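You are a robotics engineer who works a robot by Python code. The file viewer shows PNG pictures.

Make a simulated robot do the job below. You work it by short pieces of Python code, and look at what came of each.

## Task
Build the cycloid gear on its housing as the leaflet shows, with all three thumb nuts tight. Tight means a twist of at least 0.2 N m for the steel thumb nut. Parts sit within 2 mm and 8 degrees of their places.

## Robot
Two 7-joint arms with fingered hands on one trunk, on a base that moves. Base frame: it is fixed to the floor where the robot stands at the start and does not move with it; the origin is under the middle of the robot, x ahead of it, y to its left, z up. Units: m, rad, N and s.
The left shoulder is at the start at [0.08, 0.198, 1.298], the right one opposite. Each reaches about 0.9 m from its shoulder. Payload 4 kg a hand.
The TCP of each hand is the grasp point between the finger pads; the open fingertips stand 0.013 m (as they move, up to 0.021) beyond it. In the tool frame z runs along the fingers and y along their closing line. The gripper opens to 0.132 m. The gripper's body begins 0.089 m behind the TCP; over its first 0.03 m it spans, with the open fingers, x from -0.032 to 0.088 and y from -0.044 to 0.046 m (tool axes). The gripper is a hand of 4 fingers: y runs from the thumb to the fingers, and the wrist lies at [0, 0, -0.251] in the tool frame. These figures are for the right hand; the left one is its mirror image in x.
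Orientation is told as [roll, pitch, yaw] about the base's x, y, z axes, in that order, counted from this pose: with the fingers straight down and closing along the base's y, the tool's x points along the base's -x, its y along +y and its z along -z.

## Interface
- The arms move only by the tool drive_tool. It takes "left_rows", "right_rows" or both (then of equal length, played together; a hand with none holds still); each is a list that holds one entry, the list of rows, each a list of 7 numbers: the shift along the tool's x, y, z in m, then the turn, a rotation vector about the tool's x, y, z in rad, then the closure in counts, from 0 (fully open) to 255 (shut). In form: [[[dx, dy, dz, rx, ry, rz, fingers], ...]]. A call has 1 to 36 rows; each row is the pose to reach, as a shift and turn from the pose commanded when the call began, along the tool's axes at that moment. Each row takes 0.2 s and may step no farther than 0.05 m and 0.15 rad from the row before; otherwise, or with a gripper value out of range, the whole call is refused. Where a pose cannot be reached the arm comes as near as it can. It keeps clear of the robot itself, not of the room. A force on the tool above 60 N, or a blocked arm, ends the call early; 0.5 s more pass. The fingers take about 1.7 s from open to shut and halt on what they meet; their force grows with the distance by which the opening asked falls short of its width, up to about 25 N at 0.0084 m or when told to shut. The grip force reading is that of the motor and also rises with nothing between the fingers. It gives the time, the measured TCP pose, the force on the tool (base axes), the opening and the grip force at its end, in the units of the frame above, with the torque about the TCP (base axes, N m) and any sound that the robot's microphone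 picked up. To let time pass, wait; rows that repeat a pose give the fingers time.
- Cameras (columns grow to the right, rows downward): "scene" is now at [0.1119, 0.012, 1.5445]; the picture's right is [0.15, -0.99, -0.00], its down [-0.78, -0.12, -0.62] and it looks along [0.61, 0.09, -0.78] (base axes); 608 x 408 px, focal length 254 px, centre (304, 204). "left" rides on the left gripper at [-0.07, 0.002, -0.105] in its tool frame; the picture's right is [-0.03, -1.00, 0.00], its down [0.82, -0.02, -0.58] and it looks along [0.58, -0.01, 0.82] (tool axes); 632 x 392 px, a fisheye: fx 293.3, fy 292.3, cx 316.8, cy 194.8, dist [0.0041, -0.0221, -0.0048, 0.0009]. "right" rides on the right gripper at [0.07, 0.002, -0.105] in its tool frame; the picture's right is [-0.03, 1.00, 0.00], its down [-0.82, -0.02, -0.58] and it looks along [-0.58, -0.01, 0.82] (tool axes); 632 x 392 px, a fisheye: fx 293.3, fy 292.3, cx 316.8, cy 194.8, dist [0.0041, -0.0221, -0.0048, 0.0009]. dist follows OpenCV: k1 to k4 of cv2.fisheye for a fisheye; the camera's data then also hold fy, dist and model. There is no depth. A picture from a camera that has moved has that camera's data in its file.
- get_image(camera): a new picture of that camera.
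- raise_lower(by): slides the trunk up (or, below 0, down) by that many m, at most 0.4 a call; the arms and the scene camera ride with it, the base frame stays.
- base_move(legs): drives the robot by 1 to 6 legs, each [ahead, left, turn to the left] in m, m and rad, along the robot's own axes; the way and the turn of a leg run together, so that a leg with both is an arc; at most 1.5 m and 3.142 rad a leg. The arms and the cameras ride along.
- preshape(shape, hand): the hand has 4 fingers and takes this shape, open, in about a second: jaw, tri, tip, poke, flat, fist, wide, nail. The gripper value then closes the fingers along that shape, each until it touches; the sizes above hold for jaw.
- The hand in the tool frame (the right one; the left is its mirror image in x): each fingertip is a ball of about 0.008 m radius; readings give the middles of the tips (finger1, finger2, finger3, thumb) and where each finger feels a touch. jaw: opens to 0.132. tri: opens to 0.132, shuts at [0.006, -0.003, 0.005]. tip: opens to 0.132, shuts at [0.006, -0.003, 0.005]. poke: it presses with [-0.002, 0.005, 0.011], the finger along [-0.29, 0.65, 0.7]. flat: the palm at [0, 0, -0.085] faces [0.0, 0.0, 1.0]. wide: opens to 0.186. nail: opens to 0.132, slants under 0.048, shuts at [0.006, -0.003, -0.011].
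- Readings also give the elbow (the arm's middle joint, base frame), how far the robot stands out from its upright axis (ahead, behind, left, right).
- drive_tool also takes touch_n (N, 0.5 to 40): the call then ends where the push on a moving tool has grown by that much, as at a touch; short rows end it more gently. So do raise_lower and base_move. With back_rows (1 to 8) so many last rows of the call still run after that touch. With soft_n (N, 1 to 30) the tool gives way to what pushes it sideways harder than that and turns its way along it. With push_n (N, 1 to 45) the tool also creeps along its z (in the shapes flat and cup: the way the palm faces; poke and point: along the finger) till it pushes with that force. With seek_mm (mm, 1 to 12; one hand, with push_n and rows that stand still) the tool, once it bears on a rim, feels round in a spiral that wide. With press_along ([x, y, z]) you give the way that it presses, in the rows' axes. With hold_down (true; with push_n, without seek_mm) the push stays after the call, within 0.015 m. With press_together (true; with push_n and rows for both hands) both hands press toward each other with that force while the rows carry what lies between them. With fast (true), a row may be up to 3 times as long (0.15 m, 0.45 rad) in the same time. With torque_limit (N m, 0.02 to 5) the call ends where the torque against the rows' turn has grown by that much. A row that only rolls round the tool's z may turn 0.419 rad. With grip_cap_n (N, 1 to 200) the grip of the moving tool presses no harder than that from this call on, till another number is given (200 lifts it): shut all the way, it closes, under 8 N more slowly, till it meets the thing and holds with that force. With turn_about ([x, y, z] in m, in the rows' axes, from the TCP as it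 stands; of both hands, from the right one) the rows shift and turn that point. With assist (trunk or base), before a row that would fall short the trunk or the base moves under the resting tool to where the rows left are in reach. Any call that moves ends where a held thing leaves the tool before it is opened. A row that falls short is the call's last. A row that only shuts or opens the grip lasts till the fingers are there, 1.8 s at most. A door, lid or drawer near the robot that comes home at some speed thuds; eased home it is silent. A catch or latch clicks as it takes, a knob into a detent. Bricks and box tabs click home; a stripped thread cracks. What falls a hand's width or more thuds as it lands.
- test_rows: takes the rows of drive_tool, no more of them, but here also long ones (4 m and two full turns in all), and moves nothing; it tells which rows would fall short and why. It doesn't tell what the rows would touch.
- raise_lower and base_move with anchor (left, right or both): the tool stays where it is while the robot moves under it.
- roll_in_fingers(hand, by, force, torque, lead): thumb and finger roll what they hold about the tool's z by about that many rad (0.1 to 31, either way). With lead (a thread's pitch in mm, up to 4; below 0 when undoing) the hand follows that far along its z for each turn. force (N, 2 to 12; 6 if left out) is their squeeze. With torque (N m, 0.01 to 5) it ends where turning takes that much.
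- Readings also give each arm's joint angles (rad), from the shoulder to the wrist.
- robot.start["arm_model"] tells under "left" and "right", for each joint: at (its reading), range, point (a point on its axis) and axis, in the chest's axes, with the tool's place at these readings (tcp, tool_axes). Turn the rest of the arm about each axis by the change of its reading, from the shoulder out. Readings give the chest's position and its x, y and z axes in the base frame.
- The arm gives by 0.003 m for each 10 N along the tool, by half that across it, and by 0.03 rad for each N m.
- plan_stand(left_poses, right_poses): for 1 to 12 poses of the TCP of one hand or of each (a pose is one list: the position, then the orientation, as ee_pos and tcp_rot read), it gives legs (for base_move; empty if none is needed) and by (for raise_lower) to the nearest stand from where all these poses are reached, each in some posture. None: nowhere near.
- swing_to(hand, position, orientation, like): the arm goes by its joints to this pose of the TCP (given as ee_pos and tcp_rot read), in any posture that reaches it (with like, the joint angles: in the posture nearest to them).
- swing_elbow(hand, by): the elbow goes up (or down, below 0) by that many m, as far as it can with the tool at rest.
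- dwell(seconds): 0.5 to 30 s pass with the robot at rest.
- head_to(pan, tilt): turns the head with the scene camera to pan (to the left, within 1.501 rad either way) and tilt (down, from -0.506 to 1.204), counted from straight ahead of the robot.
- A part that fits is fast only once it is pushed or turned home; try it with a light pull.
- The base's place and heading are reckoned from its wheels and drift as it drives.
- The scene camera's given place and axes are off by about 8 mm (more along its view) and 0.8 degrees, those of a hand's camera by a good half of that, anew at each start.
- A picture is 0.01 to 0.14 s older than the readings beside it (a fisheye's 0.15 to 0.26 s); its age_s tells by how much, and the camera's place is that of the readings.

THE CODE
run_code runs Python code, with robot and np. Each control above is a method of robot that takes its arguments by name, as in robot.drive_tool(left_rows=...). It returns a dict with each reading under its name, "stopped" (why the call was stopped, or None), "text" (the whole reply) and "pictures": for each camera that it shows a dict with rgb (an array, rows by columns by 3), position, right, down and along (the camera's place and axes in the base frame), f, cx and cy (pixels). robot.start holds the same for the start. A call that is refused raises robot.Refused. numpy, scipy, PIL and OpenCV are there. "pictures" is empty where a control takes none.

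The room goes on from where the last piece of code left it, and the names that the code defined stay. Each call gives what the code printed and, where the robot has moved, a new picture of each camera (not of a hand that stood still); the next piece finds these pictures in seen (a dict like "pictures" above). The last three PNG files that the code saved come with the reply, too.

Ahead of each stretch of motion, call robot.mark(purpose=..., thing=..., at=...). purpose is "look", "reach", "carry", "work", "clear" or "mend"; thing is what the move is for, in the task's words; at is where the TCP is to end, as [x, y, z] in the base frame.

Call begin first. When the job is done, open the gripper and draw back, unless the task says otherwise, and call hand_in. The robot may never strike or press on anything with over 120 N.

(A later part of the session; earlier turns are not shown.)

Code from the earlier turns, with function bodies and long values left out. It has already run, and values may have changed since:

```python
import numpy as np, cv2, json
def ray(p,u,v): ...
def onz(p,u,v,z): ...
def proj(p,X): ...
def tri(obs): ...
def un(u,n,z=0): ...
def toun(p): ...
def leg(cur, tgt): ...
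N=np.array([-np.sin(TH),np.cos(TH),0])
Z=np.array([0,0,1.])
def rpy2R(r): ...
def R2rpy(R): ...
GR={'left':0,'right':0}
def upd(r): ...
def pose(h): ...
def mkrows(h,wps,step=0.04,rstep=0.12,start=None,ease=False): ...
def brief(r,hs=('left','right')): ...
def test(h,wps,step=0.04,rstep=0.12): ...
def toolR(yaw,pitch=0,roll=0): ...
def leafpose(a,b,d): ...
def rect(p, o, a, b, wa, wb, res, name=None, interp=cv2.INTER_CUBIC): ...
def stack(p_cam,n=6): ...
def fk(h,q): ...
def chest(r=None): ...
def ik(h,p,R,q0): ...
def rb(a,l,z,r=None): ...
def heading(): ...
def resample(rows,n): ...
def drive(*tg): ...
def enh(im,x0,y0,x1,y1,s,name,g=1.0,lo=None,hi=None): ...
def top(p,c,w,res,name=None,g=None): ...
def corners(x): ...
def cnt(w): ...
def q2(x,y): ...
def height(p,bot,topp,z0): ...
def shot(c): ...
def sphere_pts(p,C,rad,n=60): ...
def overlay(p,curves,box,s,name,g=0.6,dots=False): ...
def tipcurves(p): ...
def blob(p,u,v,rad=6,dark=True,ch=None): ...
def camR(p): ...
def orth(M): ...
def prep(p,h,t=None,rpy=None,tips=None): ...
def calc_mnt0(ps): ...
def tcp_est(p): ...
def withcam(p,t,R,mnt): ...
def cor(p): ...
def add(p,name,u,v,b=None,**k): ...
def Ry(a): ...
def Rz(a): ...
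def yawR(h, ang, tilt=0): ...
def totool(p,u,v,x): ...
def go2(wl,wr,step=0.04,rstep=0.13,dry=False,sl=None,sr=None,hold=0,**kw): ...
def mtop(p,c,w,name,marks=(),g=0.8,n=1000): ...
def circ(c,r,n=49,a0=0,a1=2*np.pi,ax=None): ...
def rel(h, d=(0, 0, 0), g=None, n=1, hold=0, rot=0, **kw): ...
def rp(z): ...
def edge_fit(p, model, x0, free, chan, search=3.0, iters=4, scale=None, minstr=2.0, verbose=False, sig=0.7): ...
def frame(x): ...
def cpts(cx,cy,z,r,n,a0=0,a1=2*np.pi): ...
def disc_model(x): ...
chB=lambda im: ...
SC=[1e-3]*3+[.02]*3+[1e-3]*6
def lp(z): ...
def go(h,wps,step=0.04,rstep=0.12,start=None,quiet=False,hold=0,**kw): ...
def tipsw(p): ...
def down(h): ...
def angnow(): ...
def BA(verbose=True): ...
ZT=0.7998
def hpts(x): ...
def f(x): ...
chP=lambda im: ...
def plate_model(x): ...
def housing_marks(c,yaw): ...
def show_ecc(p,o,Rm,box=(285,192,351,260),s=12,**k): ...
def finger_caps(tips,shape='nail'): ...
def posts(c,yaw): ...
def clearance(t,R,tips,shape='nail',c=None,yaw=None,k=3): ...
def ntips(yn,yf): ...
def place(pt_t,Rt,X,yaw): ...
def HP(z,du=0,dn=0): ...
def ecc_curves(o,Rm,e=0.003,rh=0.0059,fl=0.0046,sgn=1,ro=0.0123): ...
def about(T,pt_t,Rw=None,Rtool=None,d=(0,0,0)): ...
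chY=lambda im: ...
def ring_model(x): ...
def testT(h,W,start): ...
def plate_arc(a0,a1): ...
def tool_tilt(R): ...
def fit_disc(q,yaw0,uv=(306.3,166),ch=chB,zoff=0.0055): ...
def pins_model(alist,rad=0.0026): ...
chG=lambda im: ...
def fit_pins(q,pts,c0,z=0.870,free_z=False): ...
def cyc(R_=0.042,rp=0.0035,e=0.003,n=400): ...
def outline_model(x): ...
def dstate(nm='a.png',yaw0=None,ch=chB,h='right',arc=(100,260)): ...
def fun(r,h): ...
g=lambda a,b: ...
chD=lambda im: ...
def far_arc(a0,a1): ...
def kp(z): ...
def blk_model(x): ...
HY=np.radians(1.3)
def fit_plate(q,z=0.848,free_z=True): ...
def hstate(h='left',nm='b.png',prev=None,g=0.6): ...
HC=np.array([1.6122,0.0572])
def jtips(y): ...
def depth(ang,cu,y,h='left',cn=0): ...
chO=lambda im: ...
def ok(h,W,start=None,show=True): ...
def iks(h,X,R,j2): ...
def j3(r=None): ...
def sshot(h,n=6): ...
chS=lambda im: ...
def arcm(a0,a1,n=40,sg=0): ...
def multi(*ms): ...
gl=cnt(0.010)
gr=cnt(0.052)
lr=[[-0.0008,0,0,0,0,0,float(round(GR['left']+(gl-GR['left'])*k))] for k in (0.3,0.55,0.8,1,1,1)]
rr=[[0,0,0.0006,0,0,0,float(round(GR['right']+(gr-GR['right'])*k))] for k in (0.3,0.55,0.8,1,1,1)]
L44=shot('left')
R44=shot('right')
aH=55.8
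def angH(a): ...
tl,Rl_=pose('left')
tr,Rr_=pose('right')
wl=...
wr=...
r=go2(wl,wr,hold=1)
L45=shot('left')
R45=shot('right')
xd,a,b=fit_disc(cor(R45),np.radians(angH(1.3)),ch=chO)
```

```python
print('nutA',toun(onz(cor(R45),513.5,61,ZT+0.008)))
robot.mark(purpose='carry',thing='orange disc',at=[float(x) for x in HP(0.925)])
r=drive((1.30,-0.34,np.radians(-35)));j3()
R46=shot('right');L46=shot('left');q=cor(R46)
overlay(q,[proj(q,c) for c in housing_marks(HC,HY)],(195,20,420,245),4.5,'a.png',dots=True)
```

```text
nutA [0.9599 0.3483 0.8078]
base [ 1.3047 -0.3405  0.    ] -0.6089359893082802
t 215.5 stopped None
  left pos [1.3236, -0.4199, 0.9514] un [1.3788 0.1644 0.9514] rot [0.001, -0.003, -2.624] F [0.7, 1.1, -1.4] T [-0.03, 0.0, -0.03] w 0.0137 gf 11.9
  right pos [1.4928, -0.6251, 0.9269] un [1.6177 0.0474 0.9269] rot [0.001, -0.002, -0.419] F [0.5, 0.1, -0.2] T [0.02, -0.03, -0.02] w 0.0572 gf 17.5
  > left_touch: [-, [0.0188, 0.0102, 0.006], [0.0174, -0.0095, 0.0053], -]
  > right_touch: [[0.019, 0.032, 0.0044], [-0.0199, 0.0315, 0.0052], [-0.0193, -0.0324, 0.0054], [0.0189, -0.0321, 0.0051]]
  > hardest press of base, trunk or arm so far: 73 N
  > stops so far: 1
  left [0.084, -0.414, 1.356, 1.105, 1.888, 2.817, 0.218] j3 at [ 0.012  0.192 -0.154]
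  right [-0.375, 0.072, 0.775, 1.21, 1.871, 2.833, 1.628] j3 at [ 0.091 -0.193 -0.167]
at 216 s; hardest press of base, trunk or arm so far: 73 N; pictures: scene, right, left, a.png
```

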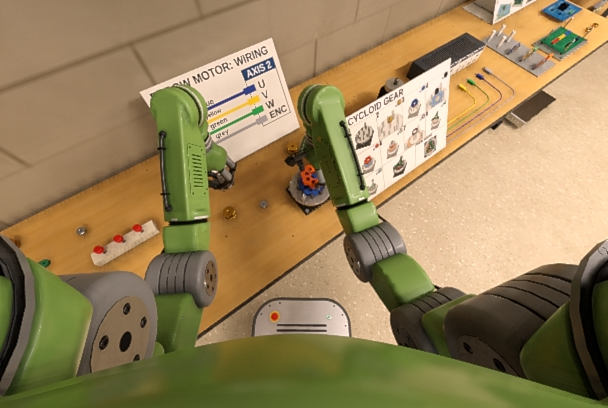

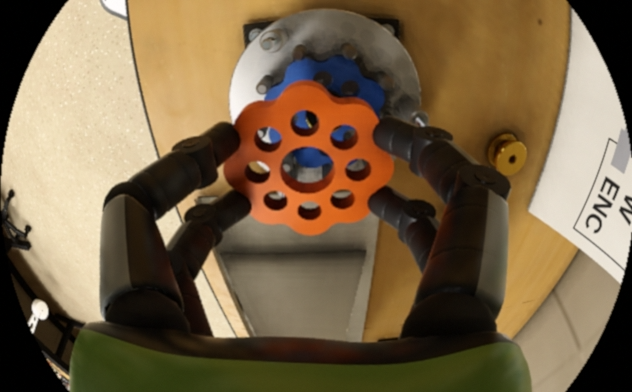

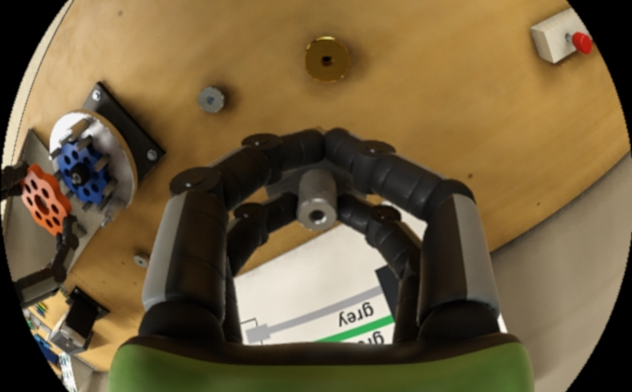

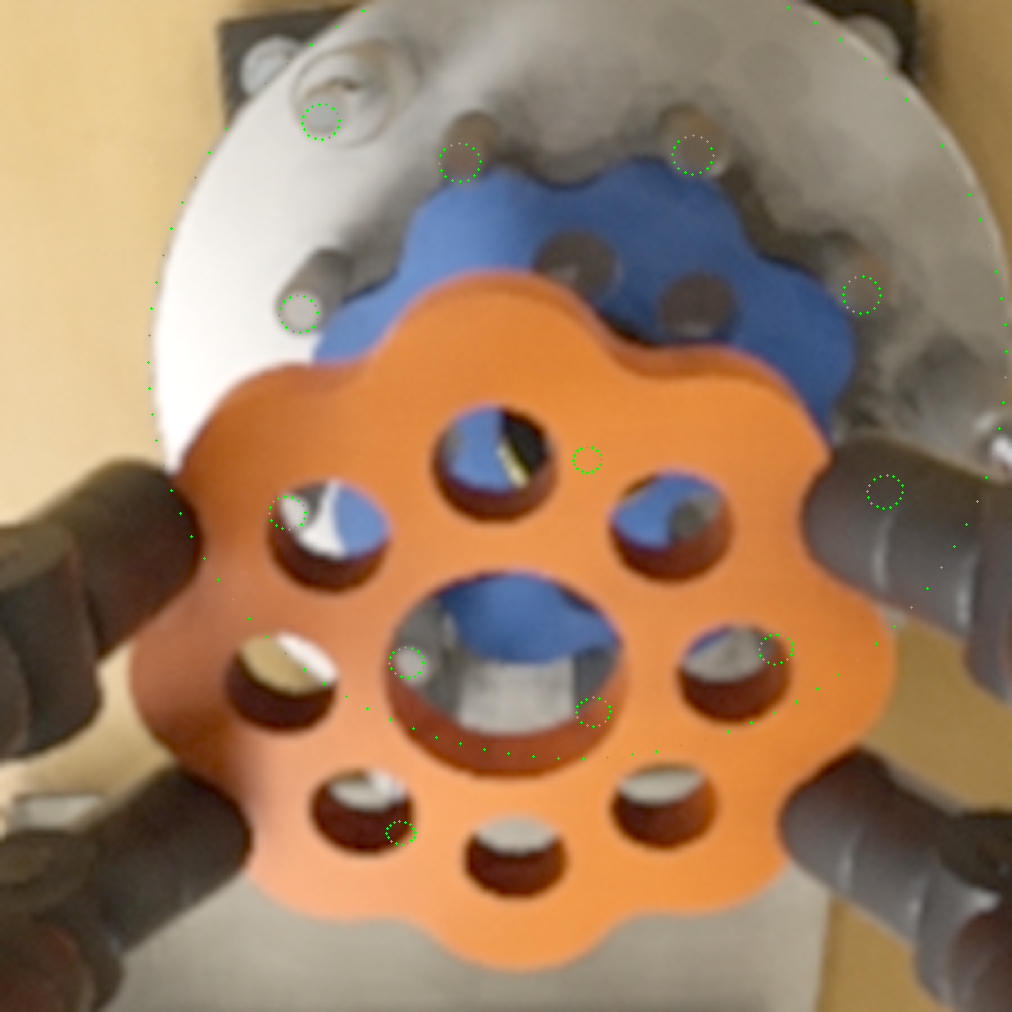

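```python
x,E=edge_fit(q,plate_arc(100,265),[HC[0],HC[1]+0.0005,0.848,0.0654],[0,1],chP,search=4,scale=SC,verbose=True);print(x)
x2,E=edge_fit(q,plate_arc(100,265),x,[0,1,3],chP,search=2,scale=SC,verbose=True);print(x2)
Z4=lambda a,b,box=(195,20),s=4.5:(box[0]+a/s-.5,box[1]+b/s-.5)
xd,OD,ORt=fit_disc(q,HY,ch=chO);print('disc',xd,np.degrees(xd[5]),OD)
enh(R46['rgb'],235,15,425,125,6,'a.png',1.0)
enh(L46['rgb'],0,70,180,260,5,'b.png',0.8)
```

```text
n 90 / 90 med 0.245
[1.6111 0.0587 0.848  0.0654]
n 90 / 90 med 0.126
[1.6116 0.0587 0.848  0.0658]
n 152 / 168 med 0.282
disc [ 1.6186  0.0473  0.9204  0.0012 -0.0021  0.0055  0.0235  0.0059  0.0123] 0.3142065921435811 [-0.0009 -0.0005  0.0059]
at 216 s; hardest press of base, trunk or arm so far: 73 N; pictures: a.png, b.png
```

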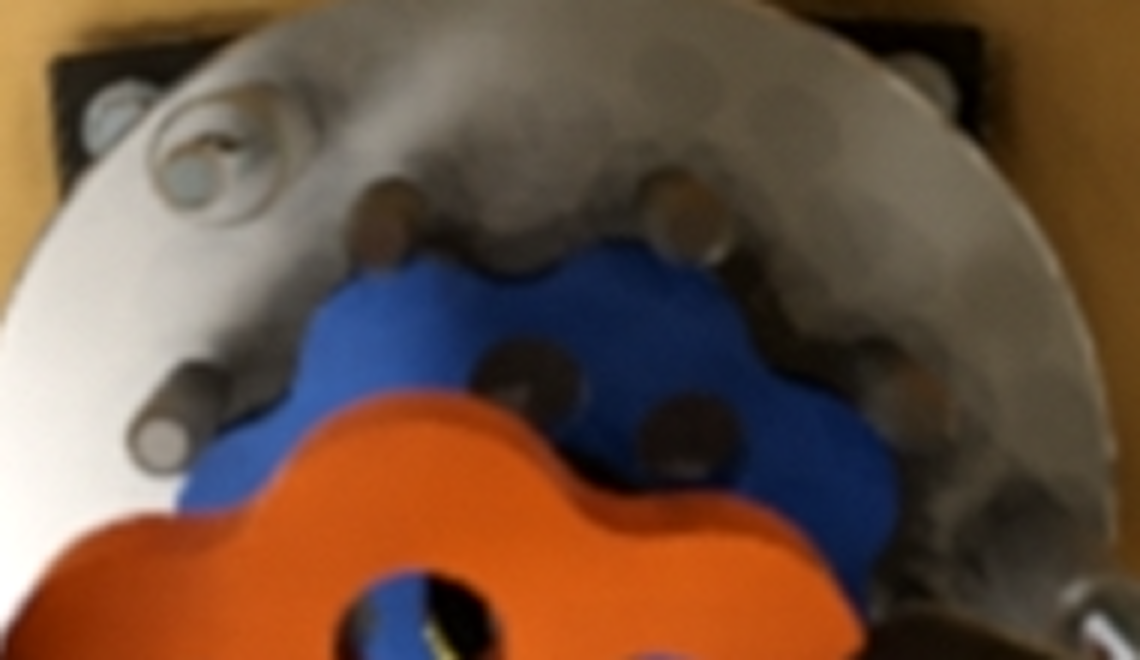

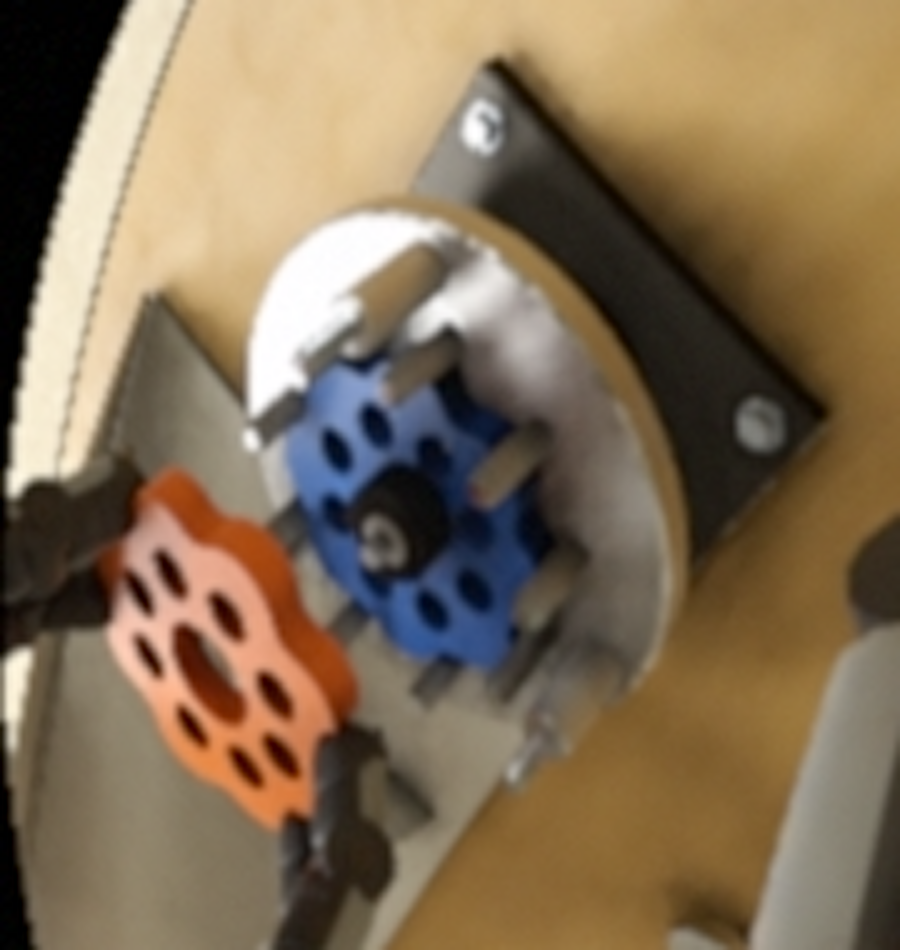

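```python
z6=lambda a,b:np.array(Z4(a,b,(235,15),6))
xp=fit_pins(q,{160:z6(697,228),200:z6(380,236),240:z6(159,441),120:z6(920,410),320:np.array(Z4(408,662))},x[:2],z=0.871)
HC=np.array([1.6114,0.0587]);print(np.degrees(HY))
def OT(z,yaw=None): 
    yaw=HY if yaw is None else yaw
    return place(OD,ORt,HP(z,-0.00275*np.cos(HY),-0.00275*np.sin(HY)),yaw)
W=[(*OT(0.908),None,0.02),(*OT(0.886),None,0.011)]
print(clearance(*OT(0.886),jtips(0.037),'jaw'))
if ok('right',W,q['T']):
    robot.mark(purpose='carry',thing='orange disc',at=[float(v) for v in OT(0.876)[0]])
    r=go('right',W,start=q['T'],hold=1)
    R47=shot('right');q=cor(R47)
    x,E=edge_fit(q,plate_arc(125,240),[HC[0],HC[1],0.848,0.0656],[0,1],chP,search=3,scale=SC,verbose=True)
    xd,a,b=fit_disc(q,HY,ch=chO);print('in hand',a,'yaw',np.degrees(xd[5]),'rel',(xd[:3]-x[:3])*1000,'housing',x)
    overlay(q,[proj(q,c) for c in housing_marks(x[:2],HY)],(195,40,420,245),5,'a.png',dots=True)
    L47=shot('left');enh(L47['rgb'],20,90,150,230,7,'b.png',0.8)
```

```text
pins [1.6114 0.0579 0.023  0.0423] 1.3167005514378995 [-0.5  -0.45 -0.28 -0.16  0.22 -0.15  0.28  0.85  0.33 -0.09]
1.3
[(6.3, 'pin120'), (6.3, 'pin240'), (6.3, 'pin80')]
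3 every row is in reach
t 216.5 stopped None
  right pos [1.4905, -0.6104, 0.8907] un [1.6095 0.0599 0.8907] rot [-0.002, -0.001, -0.401] F [0.1, -0.3, -0.5] T [-0.03, 0.0, -0.02] w 0.0572 gf 16.4
  > left_touch: [-, [0.0179, 0.01, 0.0046], [0.0182, -0.0103, 0.0056], -]
  > right_touch: [[0.0191, 0.0322, 0.0046], [-0.0195, 0.0314, 0.004], [-0.0179, -0.0318, 0.005], [0.0178, -0.0324, 0.0048]]
  > right joints allow a turn about the tool's z of: [1.396, -5.236]
  > hardest press of base, trunk or arm so far: 73 N
  > stops so far: 1
n 14 / 90 med 0.262
n 164 / 168 med 0.245
in hand [-0.0008 -0.0006  0.0056] yaw 1.3696695256295304 rel [-0.5281  0.1439 37.2511] housing [1.6107 0.0591 0.848  0.0656]
at 217 s; hardest press of base, trunk or arm so far: 73 N; pictures: scene, right, a.png, b.png
```

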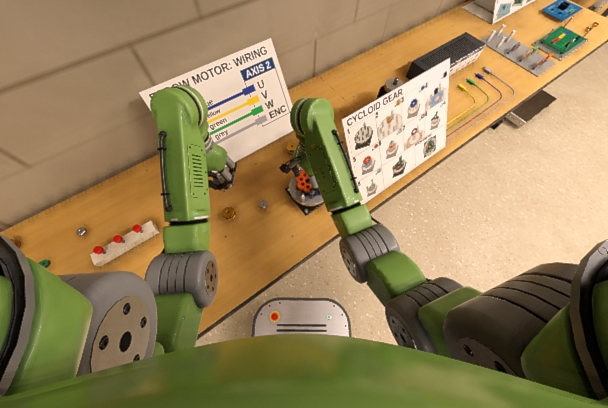

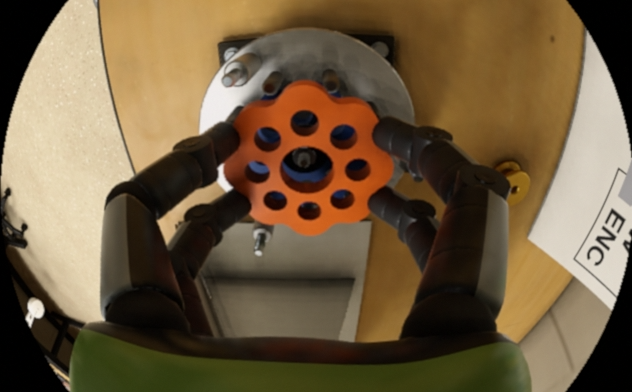

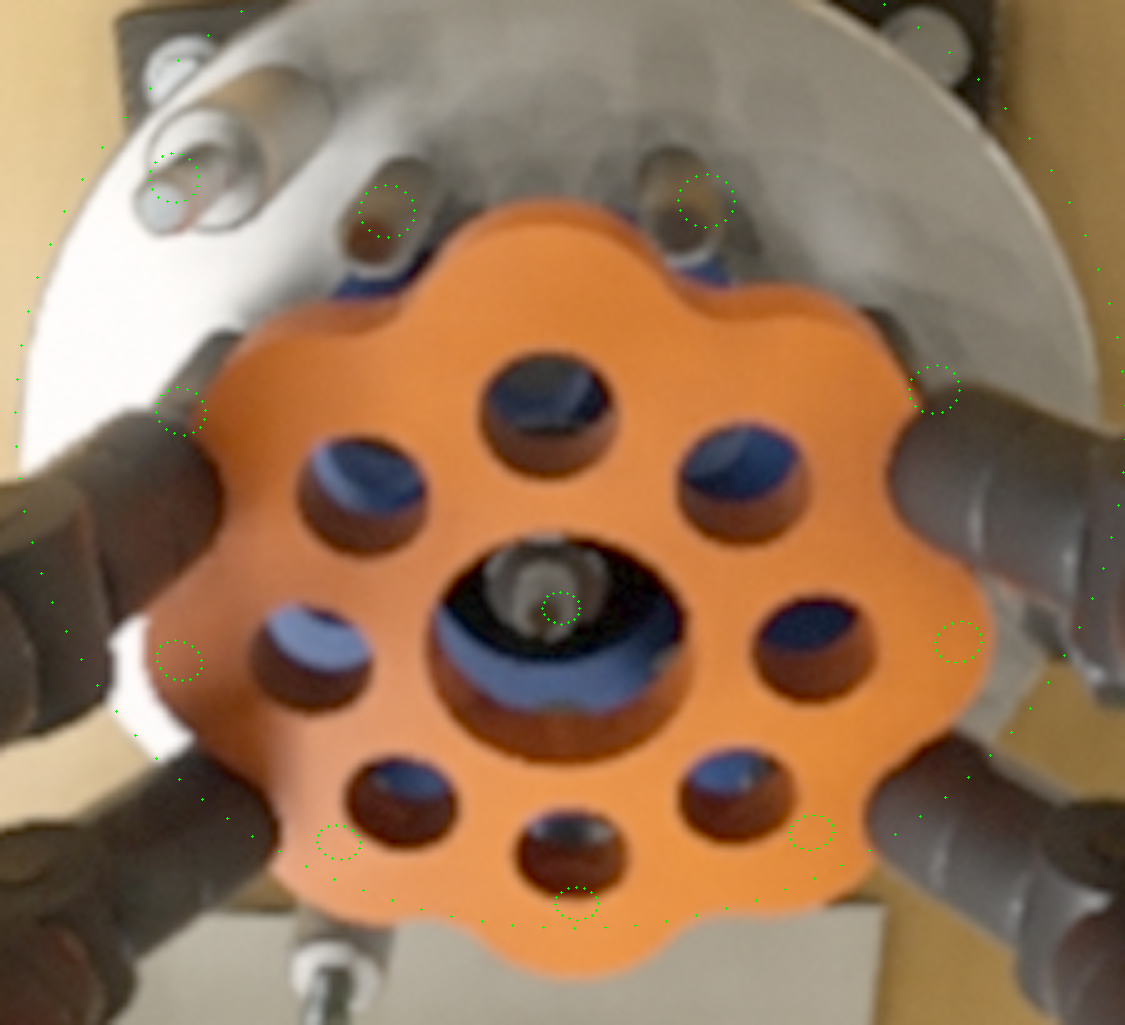

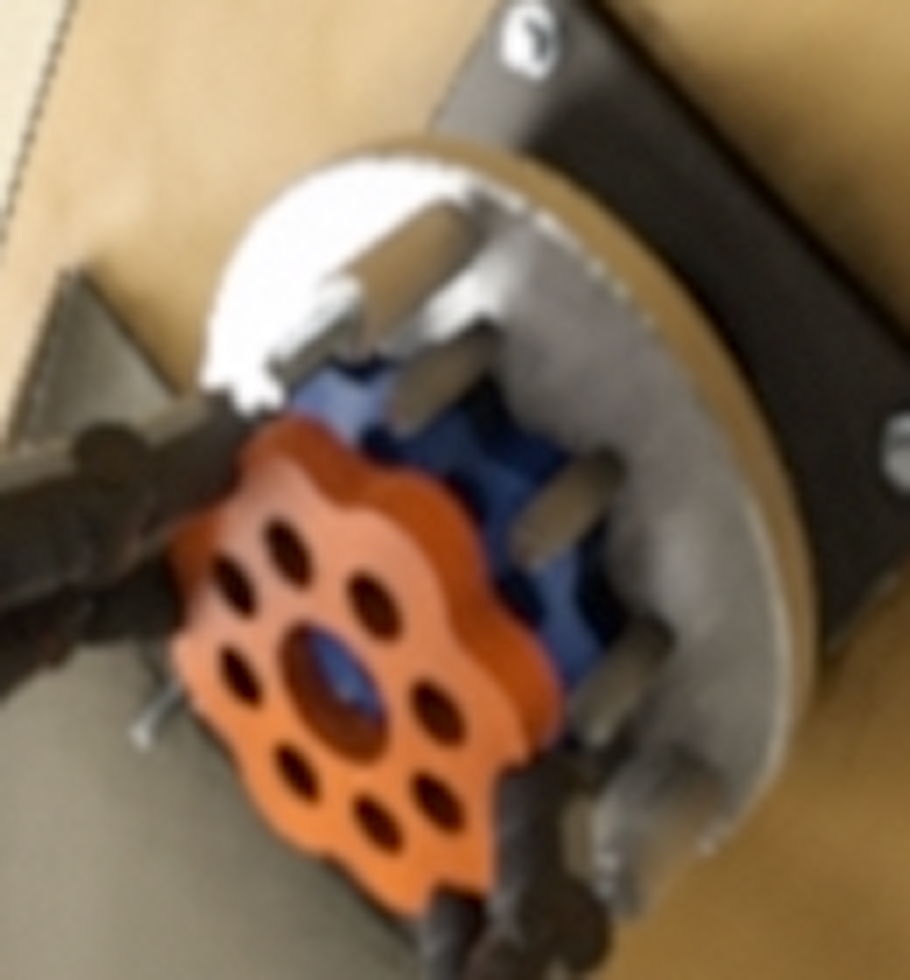

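```python
def hfit(q,arc=(115,250),x0=None,ch=chP):
    x=[HC[0],HC[1],0.848,0.0656] if x0 is None else x0
    x,E=edge_fit(q,plate_arc(*arc),x,[0,1],ch,search=9,scale=SC,iters=2)
    x,E=edge_fit(q,plate_arc(*arc),x,[0,1],ch,search=2.5,scale=SC,verbose=True);return x
x=hfit(q);print(x,'rel',(xd[:3]-x[:3])*1000)
xz,E=edge_fit(q,plate_arc(115,250),x,[0,1,2],chP,search=2,scale=SC,verbose=True);print(xz,'rel',(xd[:3]-xz[:3])*1000)
z5=lambda a,b:np.array(Z4(a,b,(195,40),5))
for zz in (0.870,0.872): xp=fit_pins(q,{160:z5(682,228),200:z5(372,243)},x[:2],z=zz)
print('pilot',[toun(onz(q,*z5(545,625),zz)) for zz in (0.875,0.877)])
overlay(q,[proj(q,c) for c in housing_marks(x[:2],HY)]+[proj(q,circ(un(x[0]-0.00275,x[1],0.868),0.0123))],(195,20,420,245),5,'a.png',dots=True)
```

```text
n 64 / 90 med 0.358
[1.6142 0.0591 0.848  0.0656] rel [-3.9556  0.1844 37.2511]
n 88 / 90 med 0.189
[1.6142 0.0581 0.8433 0.0656] rel [-3.9719  1.1739 41.9111]
pins [1.613  0.0577 0.0355 0.0412] 2.036685455246133 [-0. -0.  0.  0.]
pins [1.6119 0.0578 0.0355 0.0405] 2.0366854552420777 [-0.  0.  0.  0.]
pilot [array([1.6126, 0.0575, 0.875 ]), array([1.6115, 0.0576, 0.877 ])]
at 217 s; hardest press of base, trunk or arm so far: 73 N; pictures: a.png
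```

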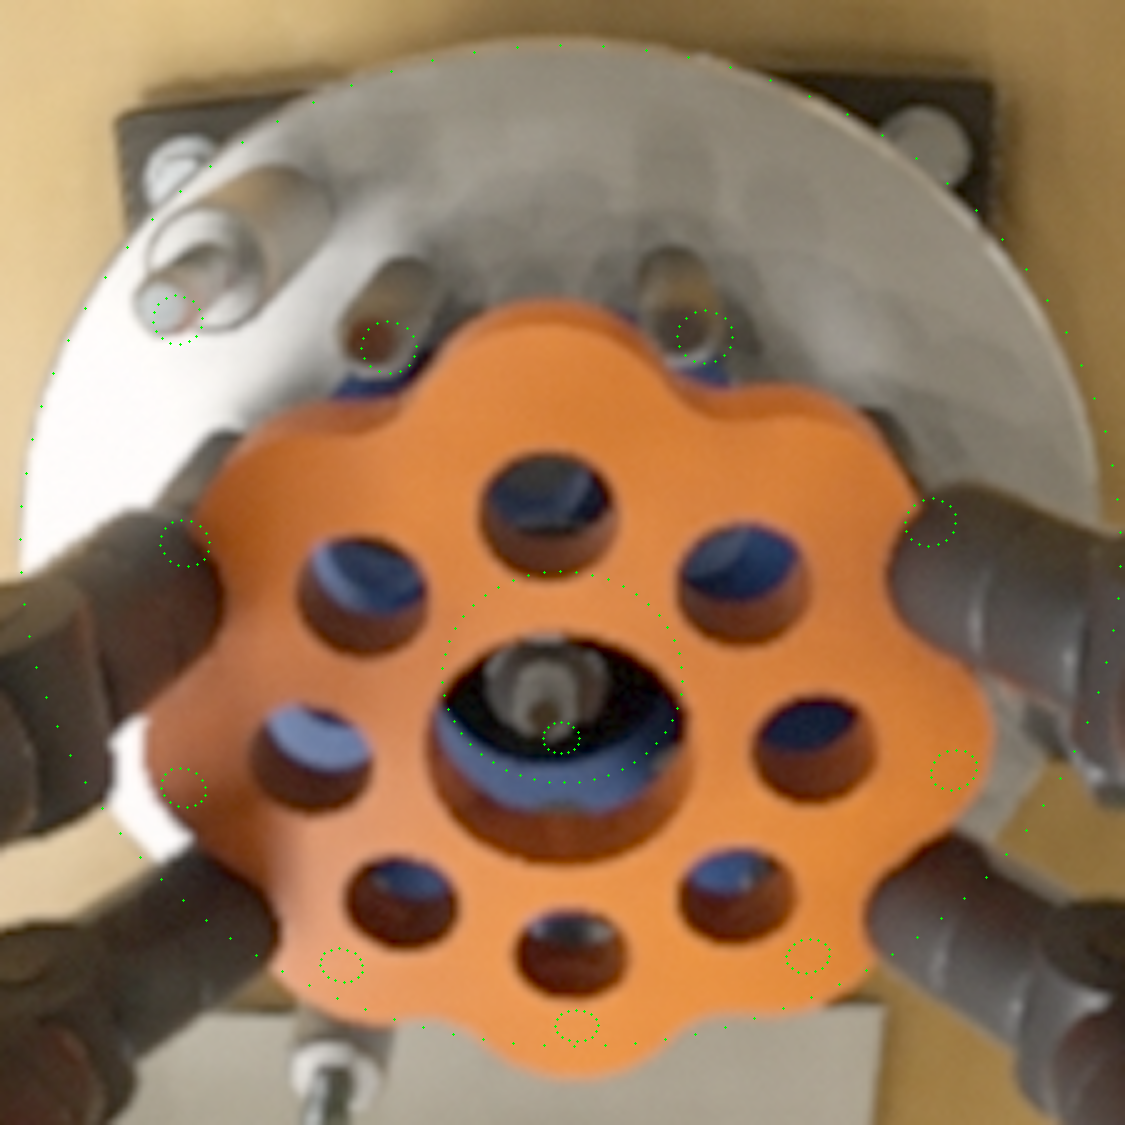

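```python
print(R47.get('age_s'))
R48=shot('right');q=cor(R48);print(R48.get('age_s'),toun(q['T'][0]),np.abs(R48['rgb'].astype(float)-R47['rgb']).mean())
x=hfit(q);xd,a,b=fit_disc(q,HY,ch=chO);print(x,'rel',(xd[:3]-x[:3])*1000,np.degrees(xd[5]))
xz,E=edge_fit(q,plate_arc(115,250),x,[0,1,2],chP,search=2,scale=SC,verbose=True);print(xz,'rel',(xd[:3]-xz[:3])*1000)
overlay(q,[proj(q,c) for c in housing_marks(x[:2],HY)]+[proj(q,circ(un(x[0]-0.00275,x[1],0.868),0.0123))],(195,20,420,245),5,'a.png',dots=True)
```

```text
0.218
0.218 [1.6094 0.0599 0.8908] 7.413643384569017
n 63 / 90 med 0.315
n 163 / 168 med 0.241
[1.6141 0.0592 0.848  0.0656] rel [-3.8676  0.1303 37.2499] 1.4415758025184506
n 87 / 90 med 0.132
[1.6142 0.0581 0.8433 0.0656] rel [-3.9549  1.1835 41.9631]
at 217 s; hardest press of base, trunk or arm so far: 73 N; pictures: a.png
```

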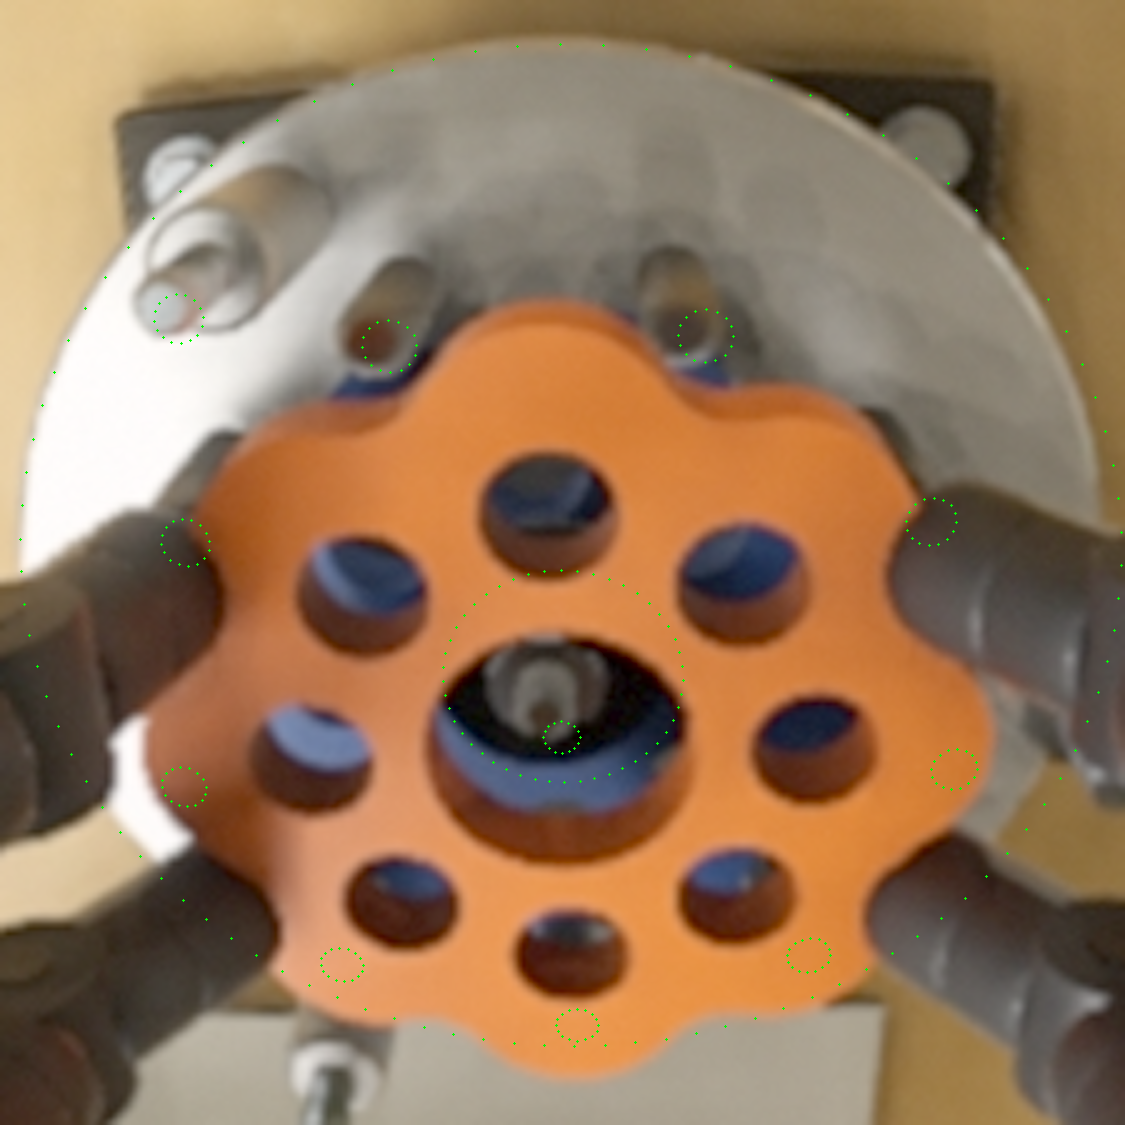

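```python
q6=cor(R46)
def spot(p,u,v,w=5):
    g=p['rgb'].astype(float).mean(2);u=int(round(u));v=int(round(v));a=g[v-w:v+w+1,u-w:u+w+1];bg=np.median(np.r_[a[0],a[-1],a[:,0],a[:,-1]]);m=np.clip(bg-a-0.25*(bg-a.min()),0,None)
    yy,xx=np.mgrid[v-w:v+w+1,u-w:u+w+1];return np.array([(m*xx).sum()/m.sum(),(m*yy).sum()/m.sum()])
s6=spot(R46,540,22);s8=spot(R48,552,39);print(s6,s8,toun(onz(q6,*s6,ZT)),toun(onz(q,*s8,ZT)))
enh(R46['rgb'],225,0,425,70,5,'a.png',0.6);enh(R48['rgb'],205,15,405,85,5,'b.png',0.6)
r=robot.dwell(seconds=0.5);upd(r);brief(r,('right',));R49=shot('right');q9=cor(R49)
xz,E=edge_fit(q9,plate_arc(115,250),xz,[0,1,2],chP,search=4,scale=SC,verbose=True);print(xz,toun(q9['T'][0]))
```

```text
[539.3718  21.5082] [551.8508  38.575 ] [1.5228 0.2635 0.7998] [1.5257 0.2595 0.7998]
t 217.0 stopped None
  right pos [1.4904, -0.6103, 0.891] un [1.6094 0.0599 0.891 ] rot [0.0, -0.003, -0.401] F [-0.7, 0.3, -0.3] T [0.01, 0.02, 0.01] w 0.0572 gf 16.4
  > left_mean force: [-0.11, -0.52, -0.79]
  > left_touch: [-, [0.018, 0.0095, 0.0057], [0.0178, -0.01, 0.0046], -]
  > right_mean force: [-0.12, 0.23, -0.23]
  > right_touch: [[0.0184, 0.0314, 0.0047], [-0.019, 0.0322, 0.0049], [-0.0188, -0.0324, 0.0051], [0.0179, -0.0318, 0.0049]]
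  > hardest press of base, trunk or arm so far: 73 N
  > stops so far: 1
n 87 / 90 med 0.129
[1.6141 0.0579 0.8472 0.0656] [1.6093 0.06   0.8912]
at 217 s; hardest press of base, trunk or arm so far: 73 N; pictures: scene, a.png, b.png
```

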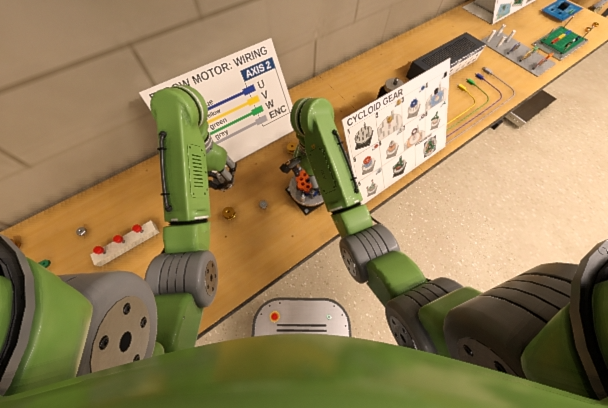

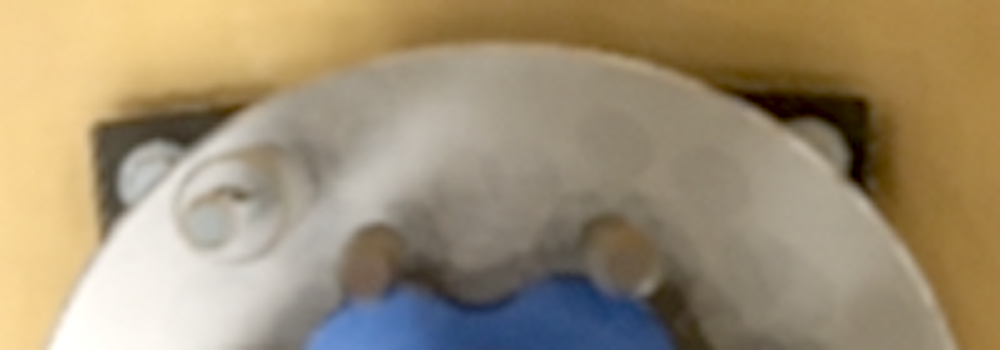

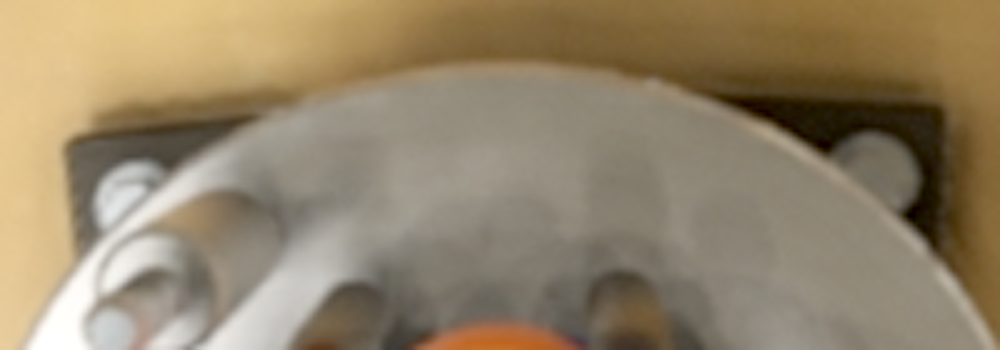

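```python
q=q9
x=hfit(q,x0=[1.6141,0.0579,0.8475,0.0656]);xd,OD,ORt=fit_disc(q,HY,ch=chO);print(x,'rel',(xd[:3]-x[:3])*1000,np.degrees(xd[5]))
overlay(q,[proj(q,c) for c in housing_marks(x[:2],HY)]+[proj(q,circ(un(x[0]-0.00275,x[1],0.8675),0.0123))],(195,20,420,245),5,'a.png',dots=True)
```

```text
n 88 / 90 med 0.129
n 166 / 168 med 0.151
[1.6141 0.0579 0.8475 0.0656] rel [-4.0613  1.528  38.1595] 1.418170472097631
at 217 s; hardest press of base, trunk or arm so far: 73 N; pictures: a.png
```

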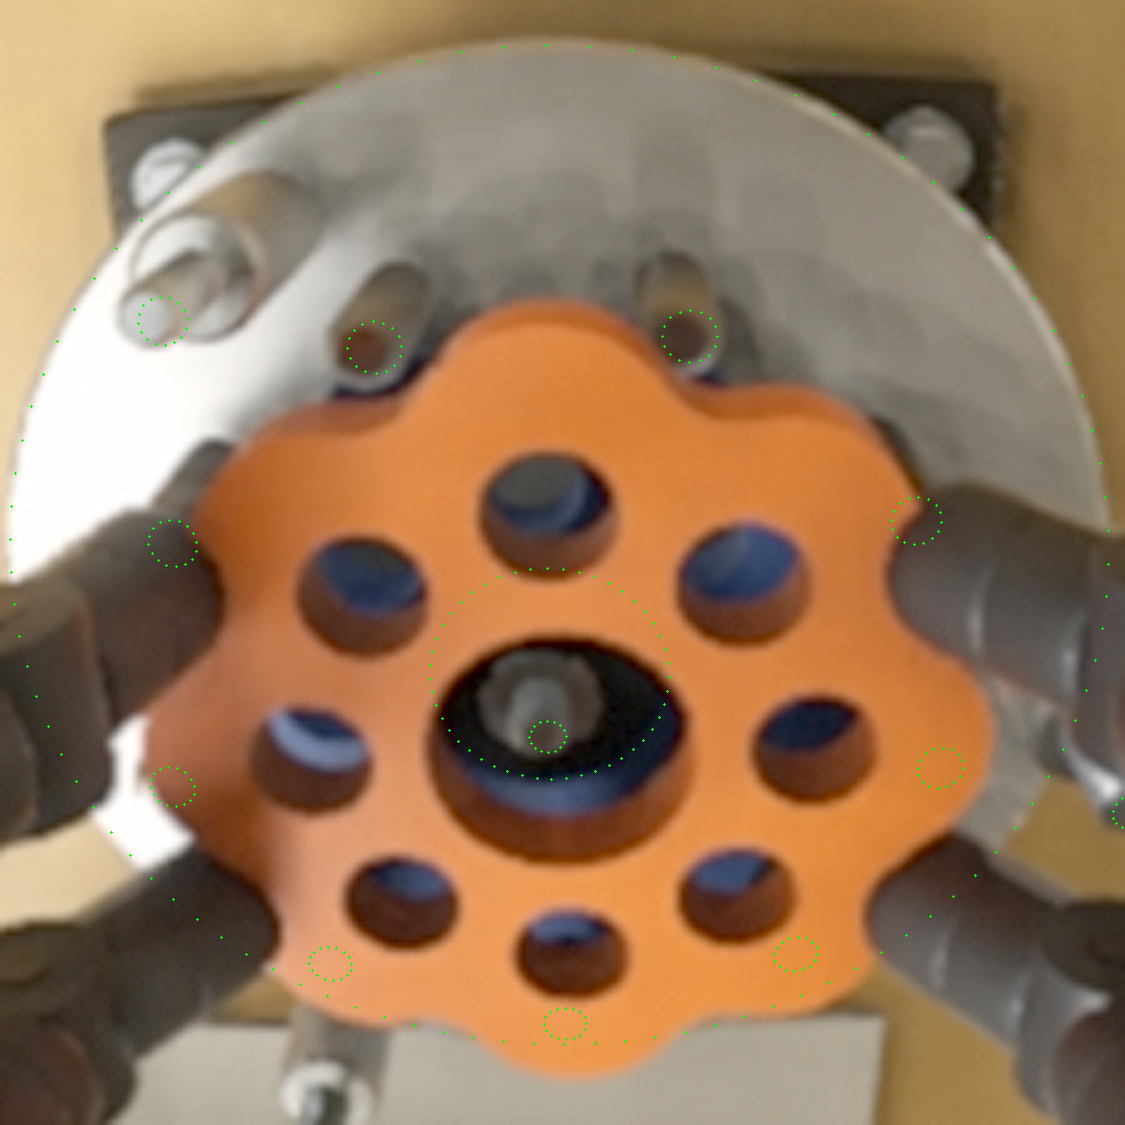

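```python
HC=np.array([1.6141,0.0576])
r=rel('right',(0.0013,-0.0017,-0.003),n=2,hold=2)
def ostate(nm='a.png'):
    p=shot('right');q=cor(p)
    x=hfit(q,x0=[HC[0],HC[1],0.8475,0.0656]);xd,a,b=fit_disc(q,HY,ch=chO);print('housing',x,'in hand',a,'rel',(xd[:3]-x[:3])*1000,'yaw',np.degrees(xd[5]))
    overlay(q,[proj(q,c) for c in housing_marks(x[:2],HY)]+[proj(q,circ(un(x[0]-0.00275,x[1],0.8675),0.0123))],(195,30,420,245),5,nm,dots=True);return p,q,x,xd
R50,q,x,xd=ostate()
```

```text
t 217.9 stopped None
  right pos [1.4902, -0.6138, 0.8884] un [1.6107 0.0566 0.8884] rot [0.0, -0.003, -0.401] F [0.5, 0.3, -0.5] T [-0.01, 0.04, -0.01] w 0.0572 gf 16.4
  > left_mean force: [-0.03, -0.06, -0.42]
  > left_touch: [-, [0.0176, 0.01, 0.0042], [0.0185, -0.0099, 0.0051], -]
  > right_mean force: [0.45, 0.53, -0.45]
  > right_touch: [[0.0198, 0.0321, 0.0049], [-0.019, 0.0318, 0.0061], [-0.0189, -0.0322, 0.0052], [0.0175, -0.0317, 0.0055]]
  > right joints allow a turn about the tool's z of: [1.396, -5.236]
  > hardest press of base, trunk or arm so far: 73 N
  > stops so far: 1
n 90 / 90 med 0.255
n 166 / 168 med 0.135
housing [1.614  0.0582 0.8475 0.0656] in hand [-0.0007 -0.0006  0.0055] rel [-2.5605 -1.1805 35.0274] yaw 1.463824243186644
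at 218 s; hardest press of base, trunk or arm so far: 73 N; pictures: scene, a.png
```

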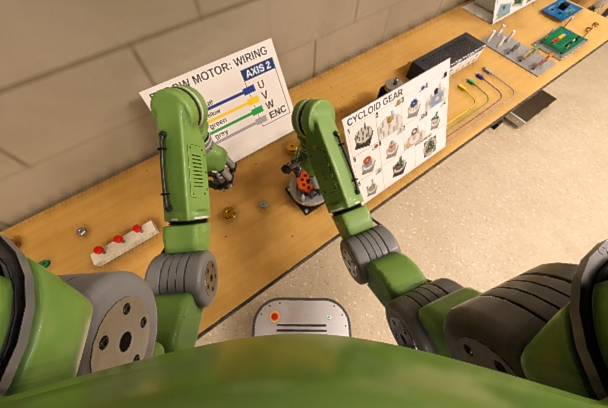

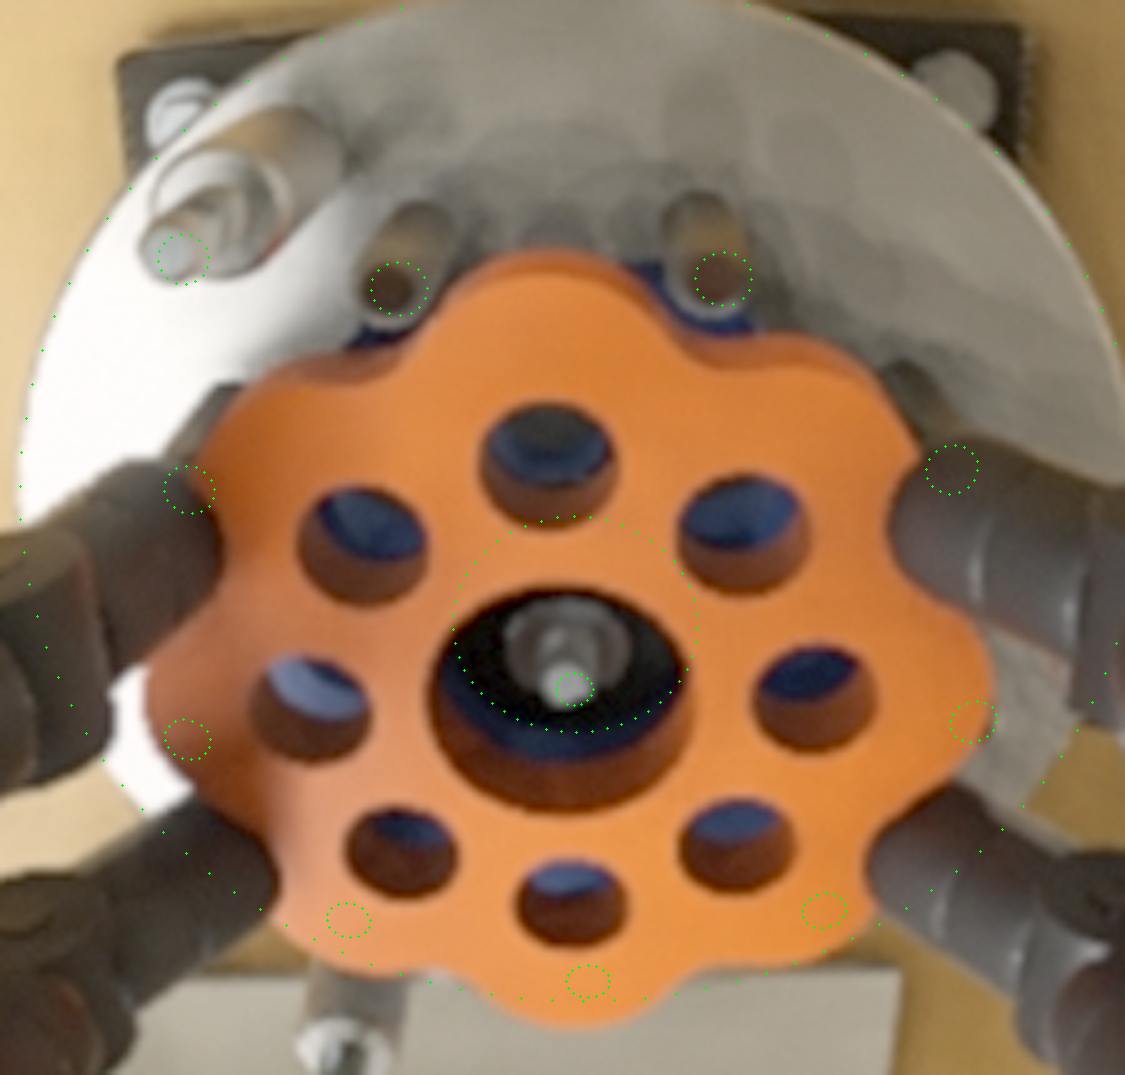

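```python
r=rel('right',(0,0.0004,-0.008),n=8,touch_n=2.5,hold=0)
r=upd(robot.dwell(seconds=0.5));brief(r,('right',));fun(r,'right')
R51,q,x,xd=ostate()
```

```text
t 219.2 stopped stopped in row 4 (right hand): the force on the tool changed by as much as was asked; the commanded pose now lies on the row's line, as far along as the tool got
  right pos [1.4911, -0.6138, 0.8866] un [1.6115 0.057  0.8866] rot [0.0, -0.001, -0.401] F [0.4, 0.5, -0.1] T [0.02, 0.02, 0.03] w 0.0572 gf 16.3
  > left_touch: [-, [0.018, 0.0098, 0.0054], [0.0179, -0.0101, 0.0053], -]
  > right_touch: [[0.0192, 0.0315, 0.0047], [-0.0192, 0.0316, 0.0052], [-0.0194, -0.0321, 0.0047], [0.0182, -0.0319, 0.0051]]
  > right joints allow a turn about the tool's z of: [1.396, -5.236]
  > hardest press of base, trunk or arm so far: 73 N
  > stops so far: 1
  > stopped in row 4 (right hand): the force on the tool changed by as much as was asked; the commanded pose now lies on the row's line, as far along as the tool got
t 219.7 stopped None
  right pos [1.491, -0.6138, 0.8866] un [1.6114 0.057  0.8866] rot [0.0, -0.001, -0.401] F [-0.1, 0.3, -0.7] T [-0.01, 0.0, 0.0] w 0.0572 gf 16.5
  > left_mean force: [-0.12, -0.1, -1.08]
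  > left_touch: [-, [0.0182, 0.0102, 0.0048], [0.0173, -0.01, 0.0054], -]
  > right_mean force: [-0.41, -0.26, 0.08]
  > right_touch: [[0.019, 0.0317, 0.0057], [-0.0185, 0.0323, 0.0051], [-0.0189, -0.0324, 0.0049], [0.0196, -0.032, 0.005]]
  > hardest press of base, trunk or arm so far: 73 N
  > stops so far: 1
F un [-0.266  -0.4062  0.08  ] T un [-0.0091 -0.0041  0.    ]
n 90 / 90 med 0.243
n 166 / 168 med 0.133
housing [1.6138 0.0585 0.8475 0.0656] in hand [-0.0007 -0.0006  0.0054] rel [-1.6243 -1.1455 34.4065] yaw 1.4846039766381094
at 220 s; hardest press of base, trunk or arm so far: 73 N; pictures: scene, a.png
```

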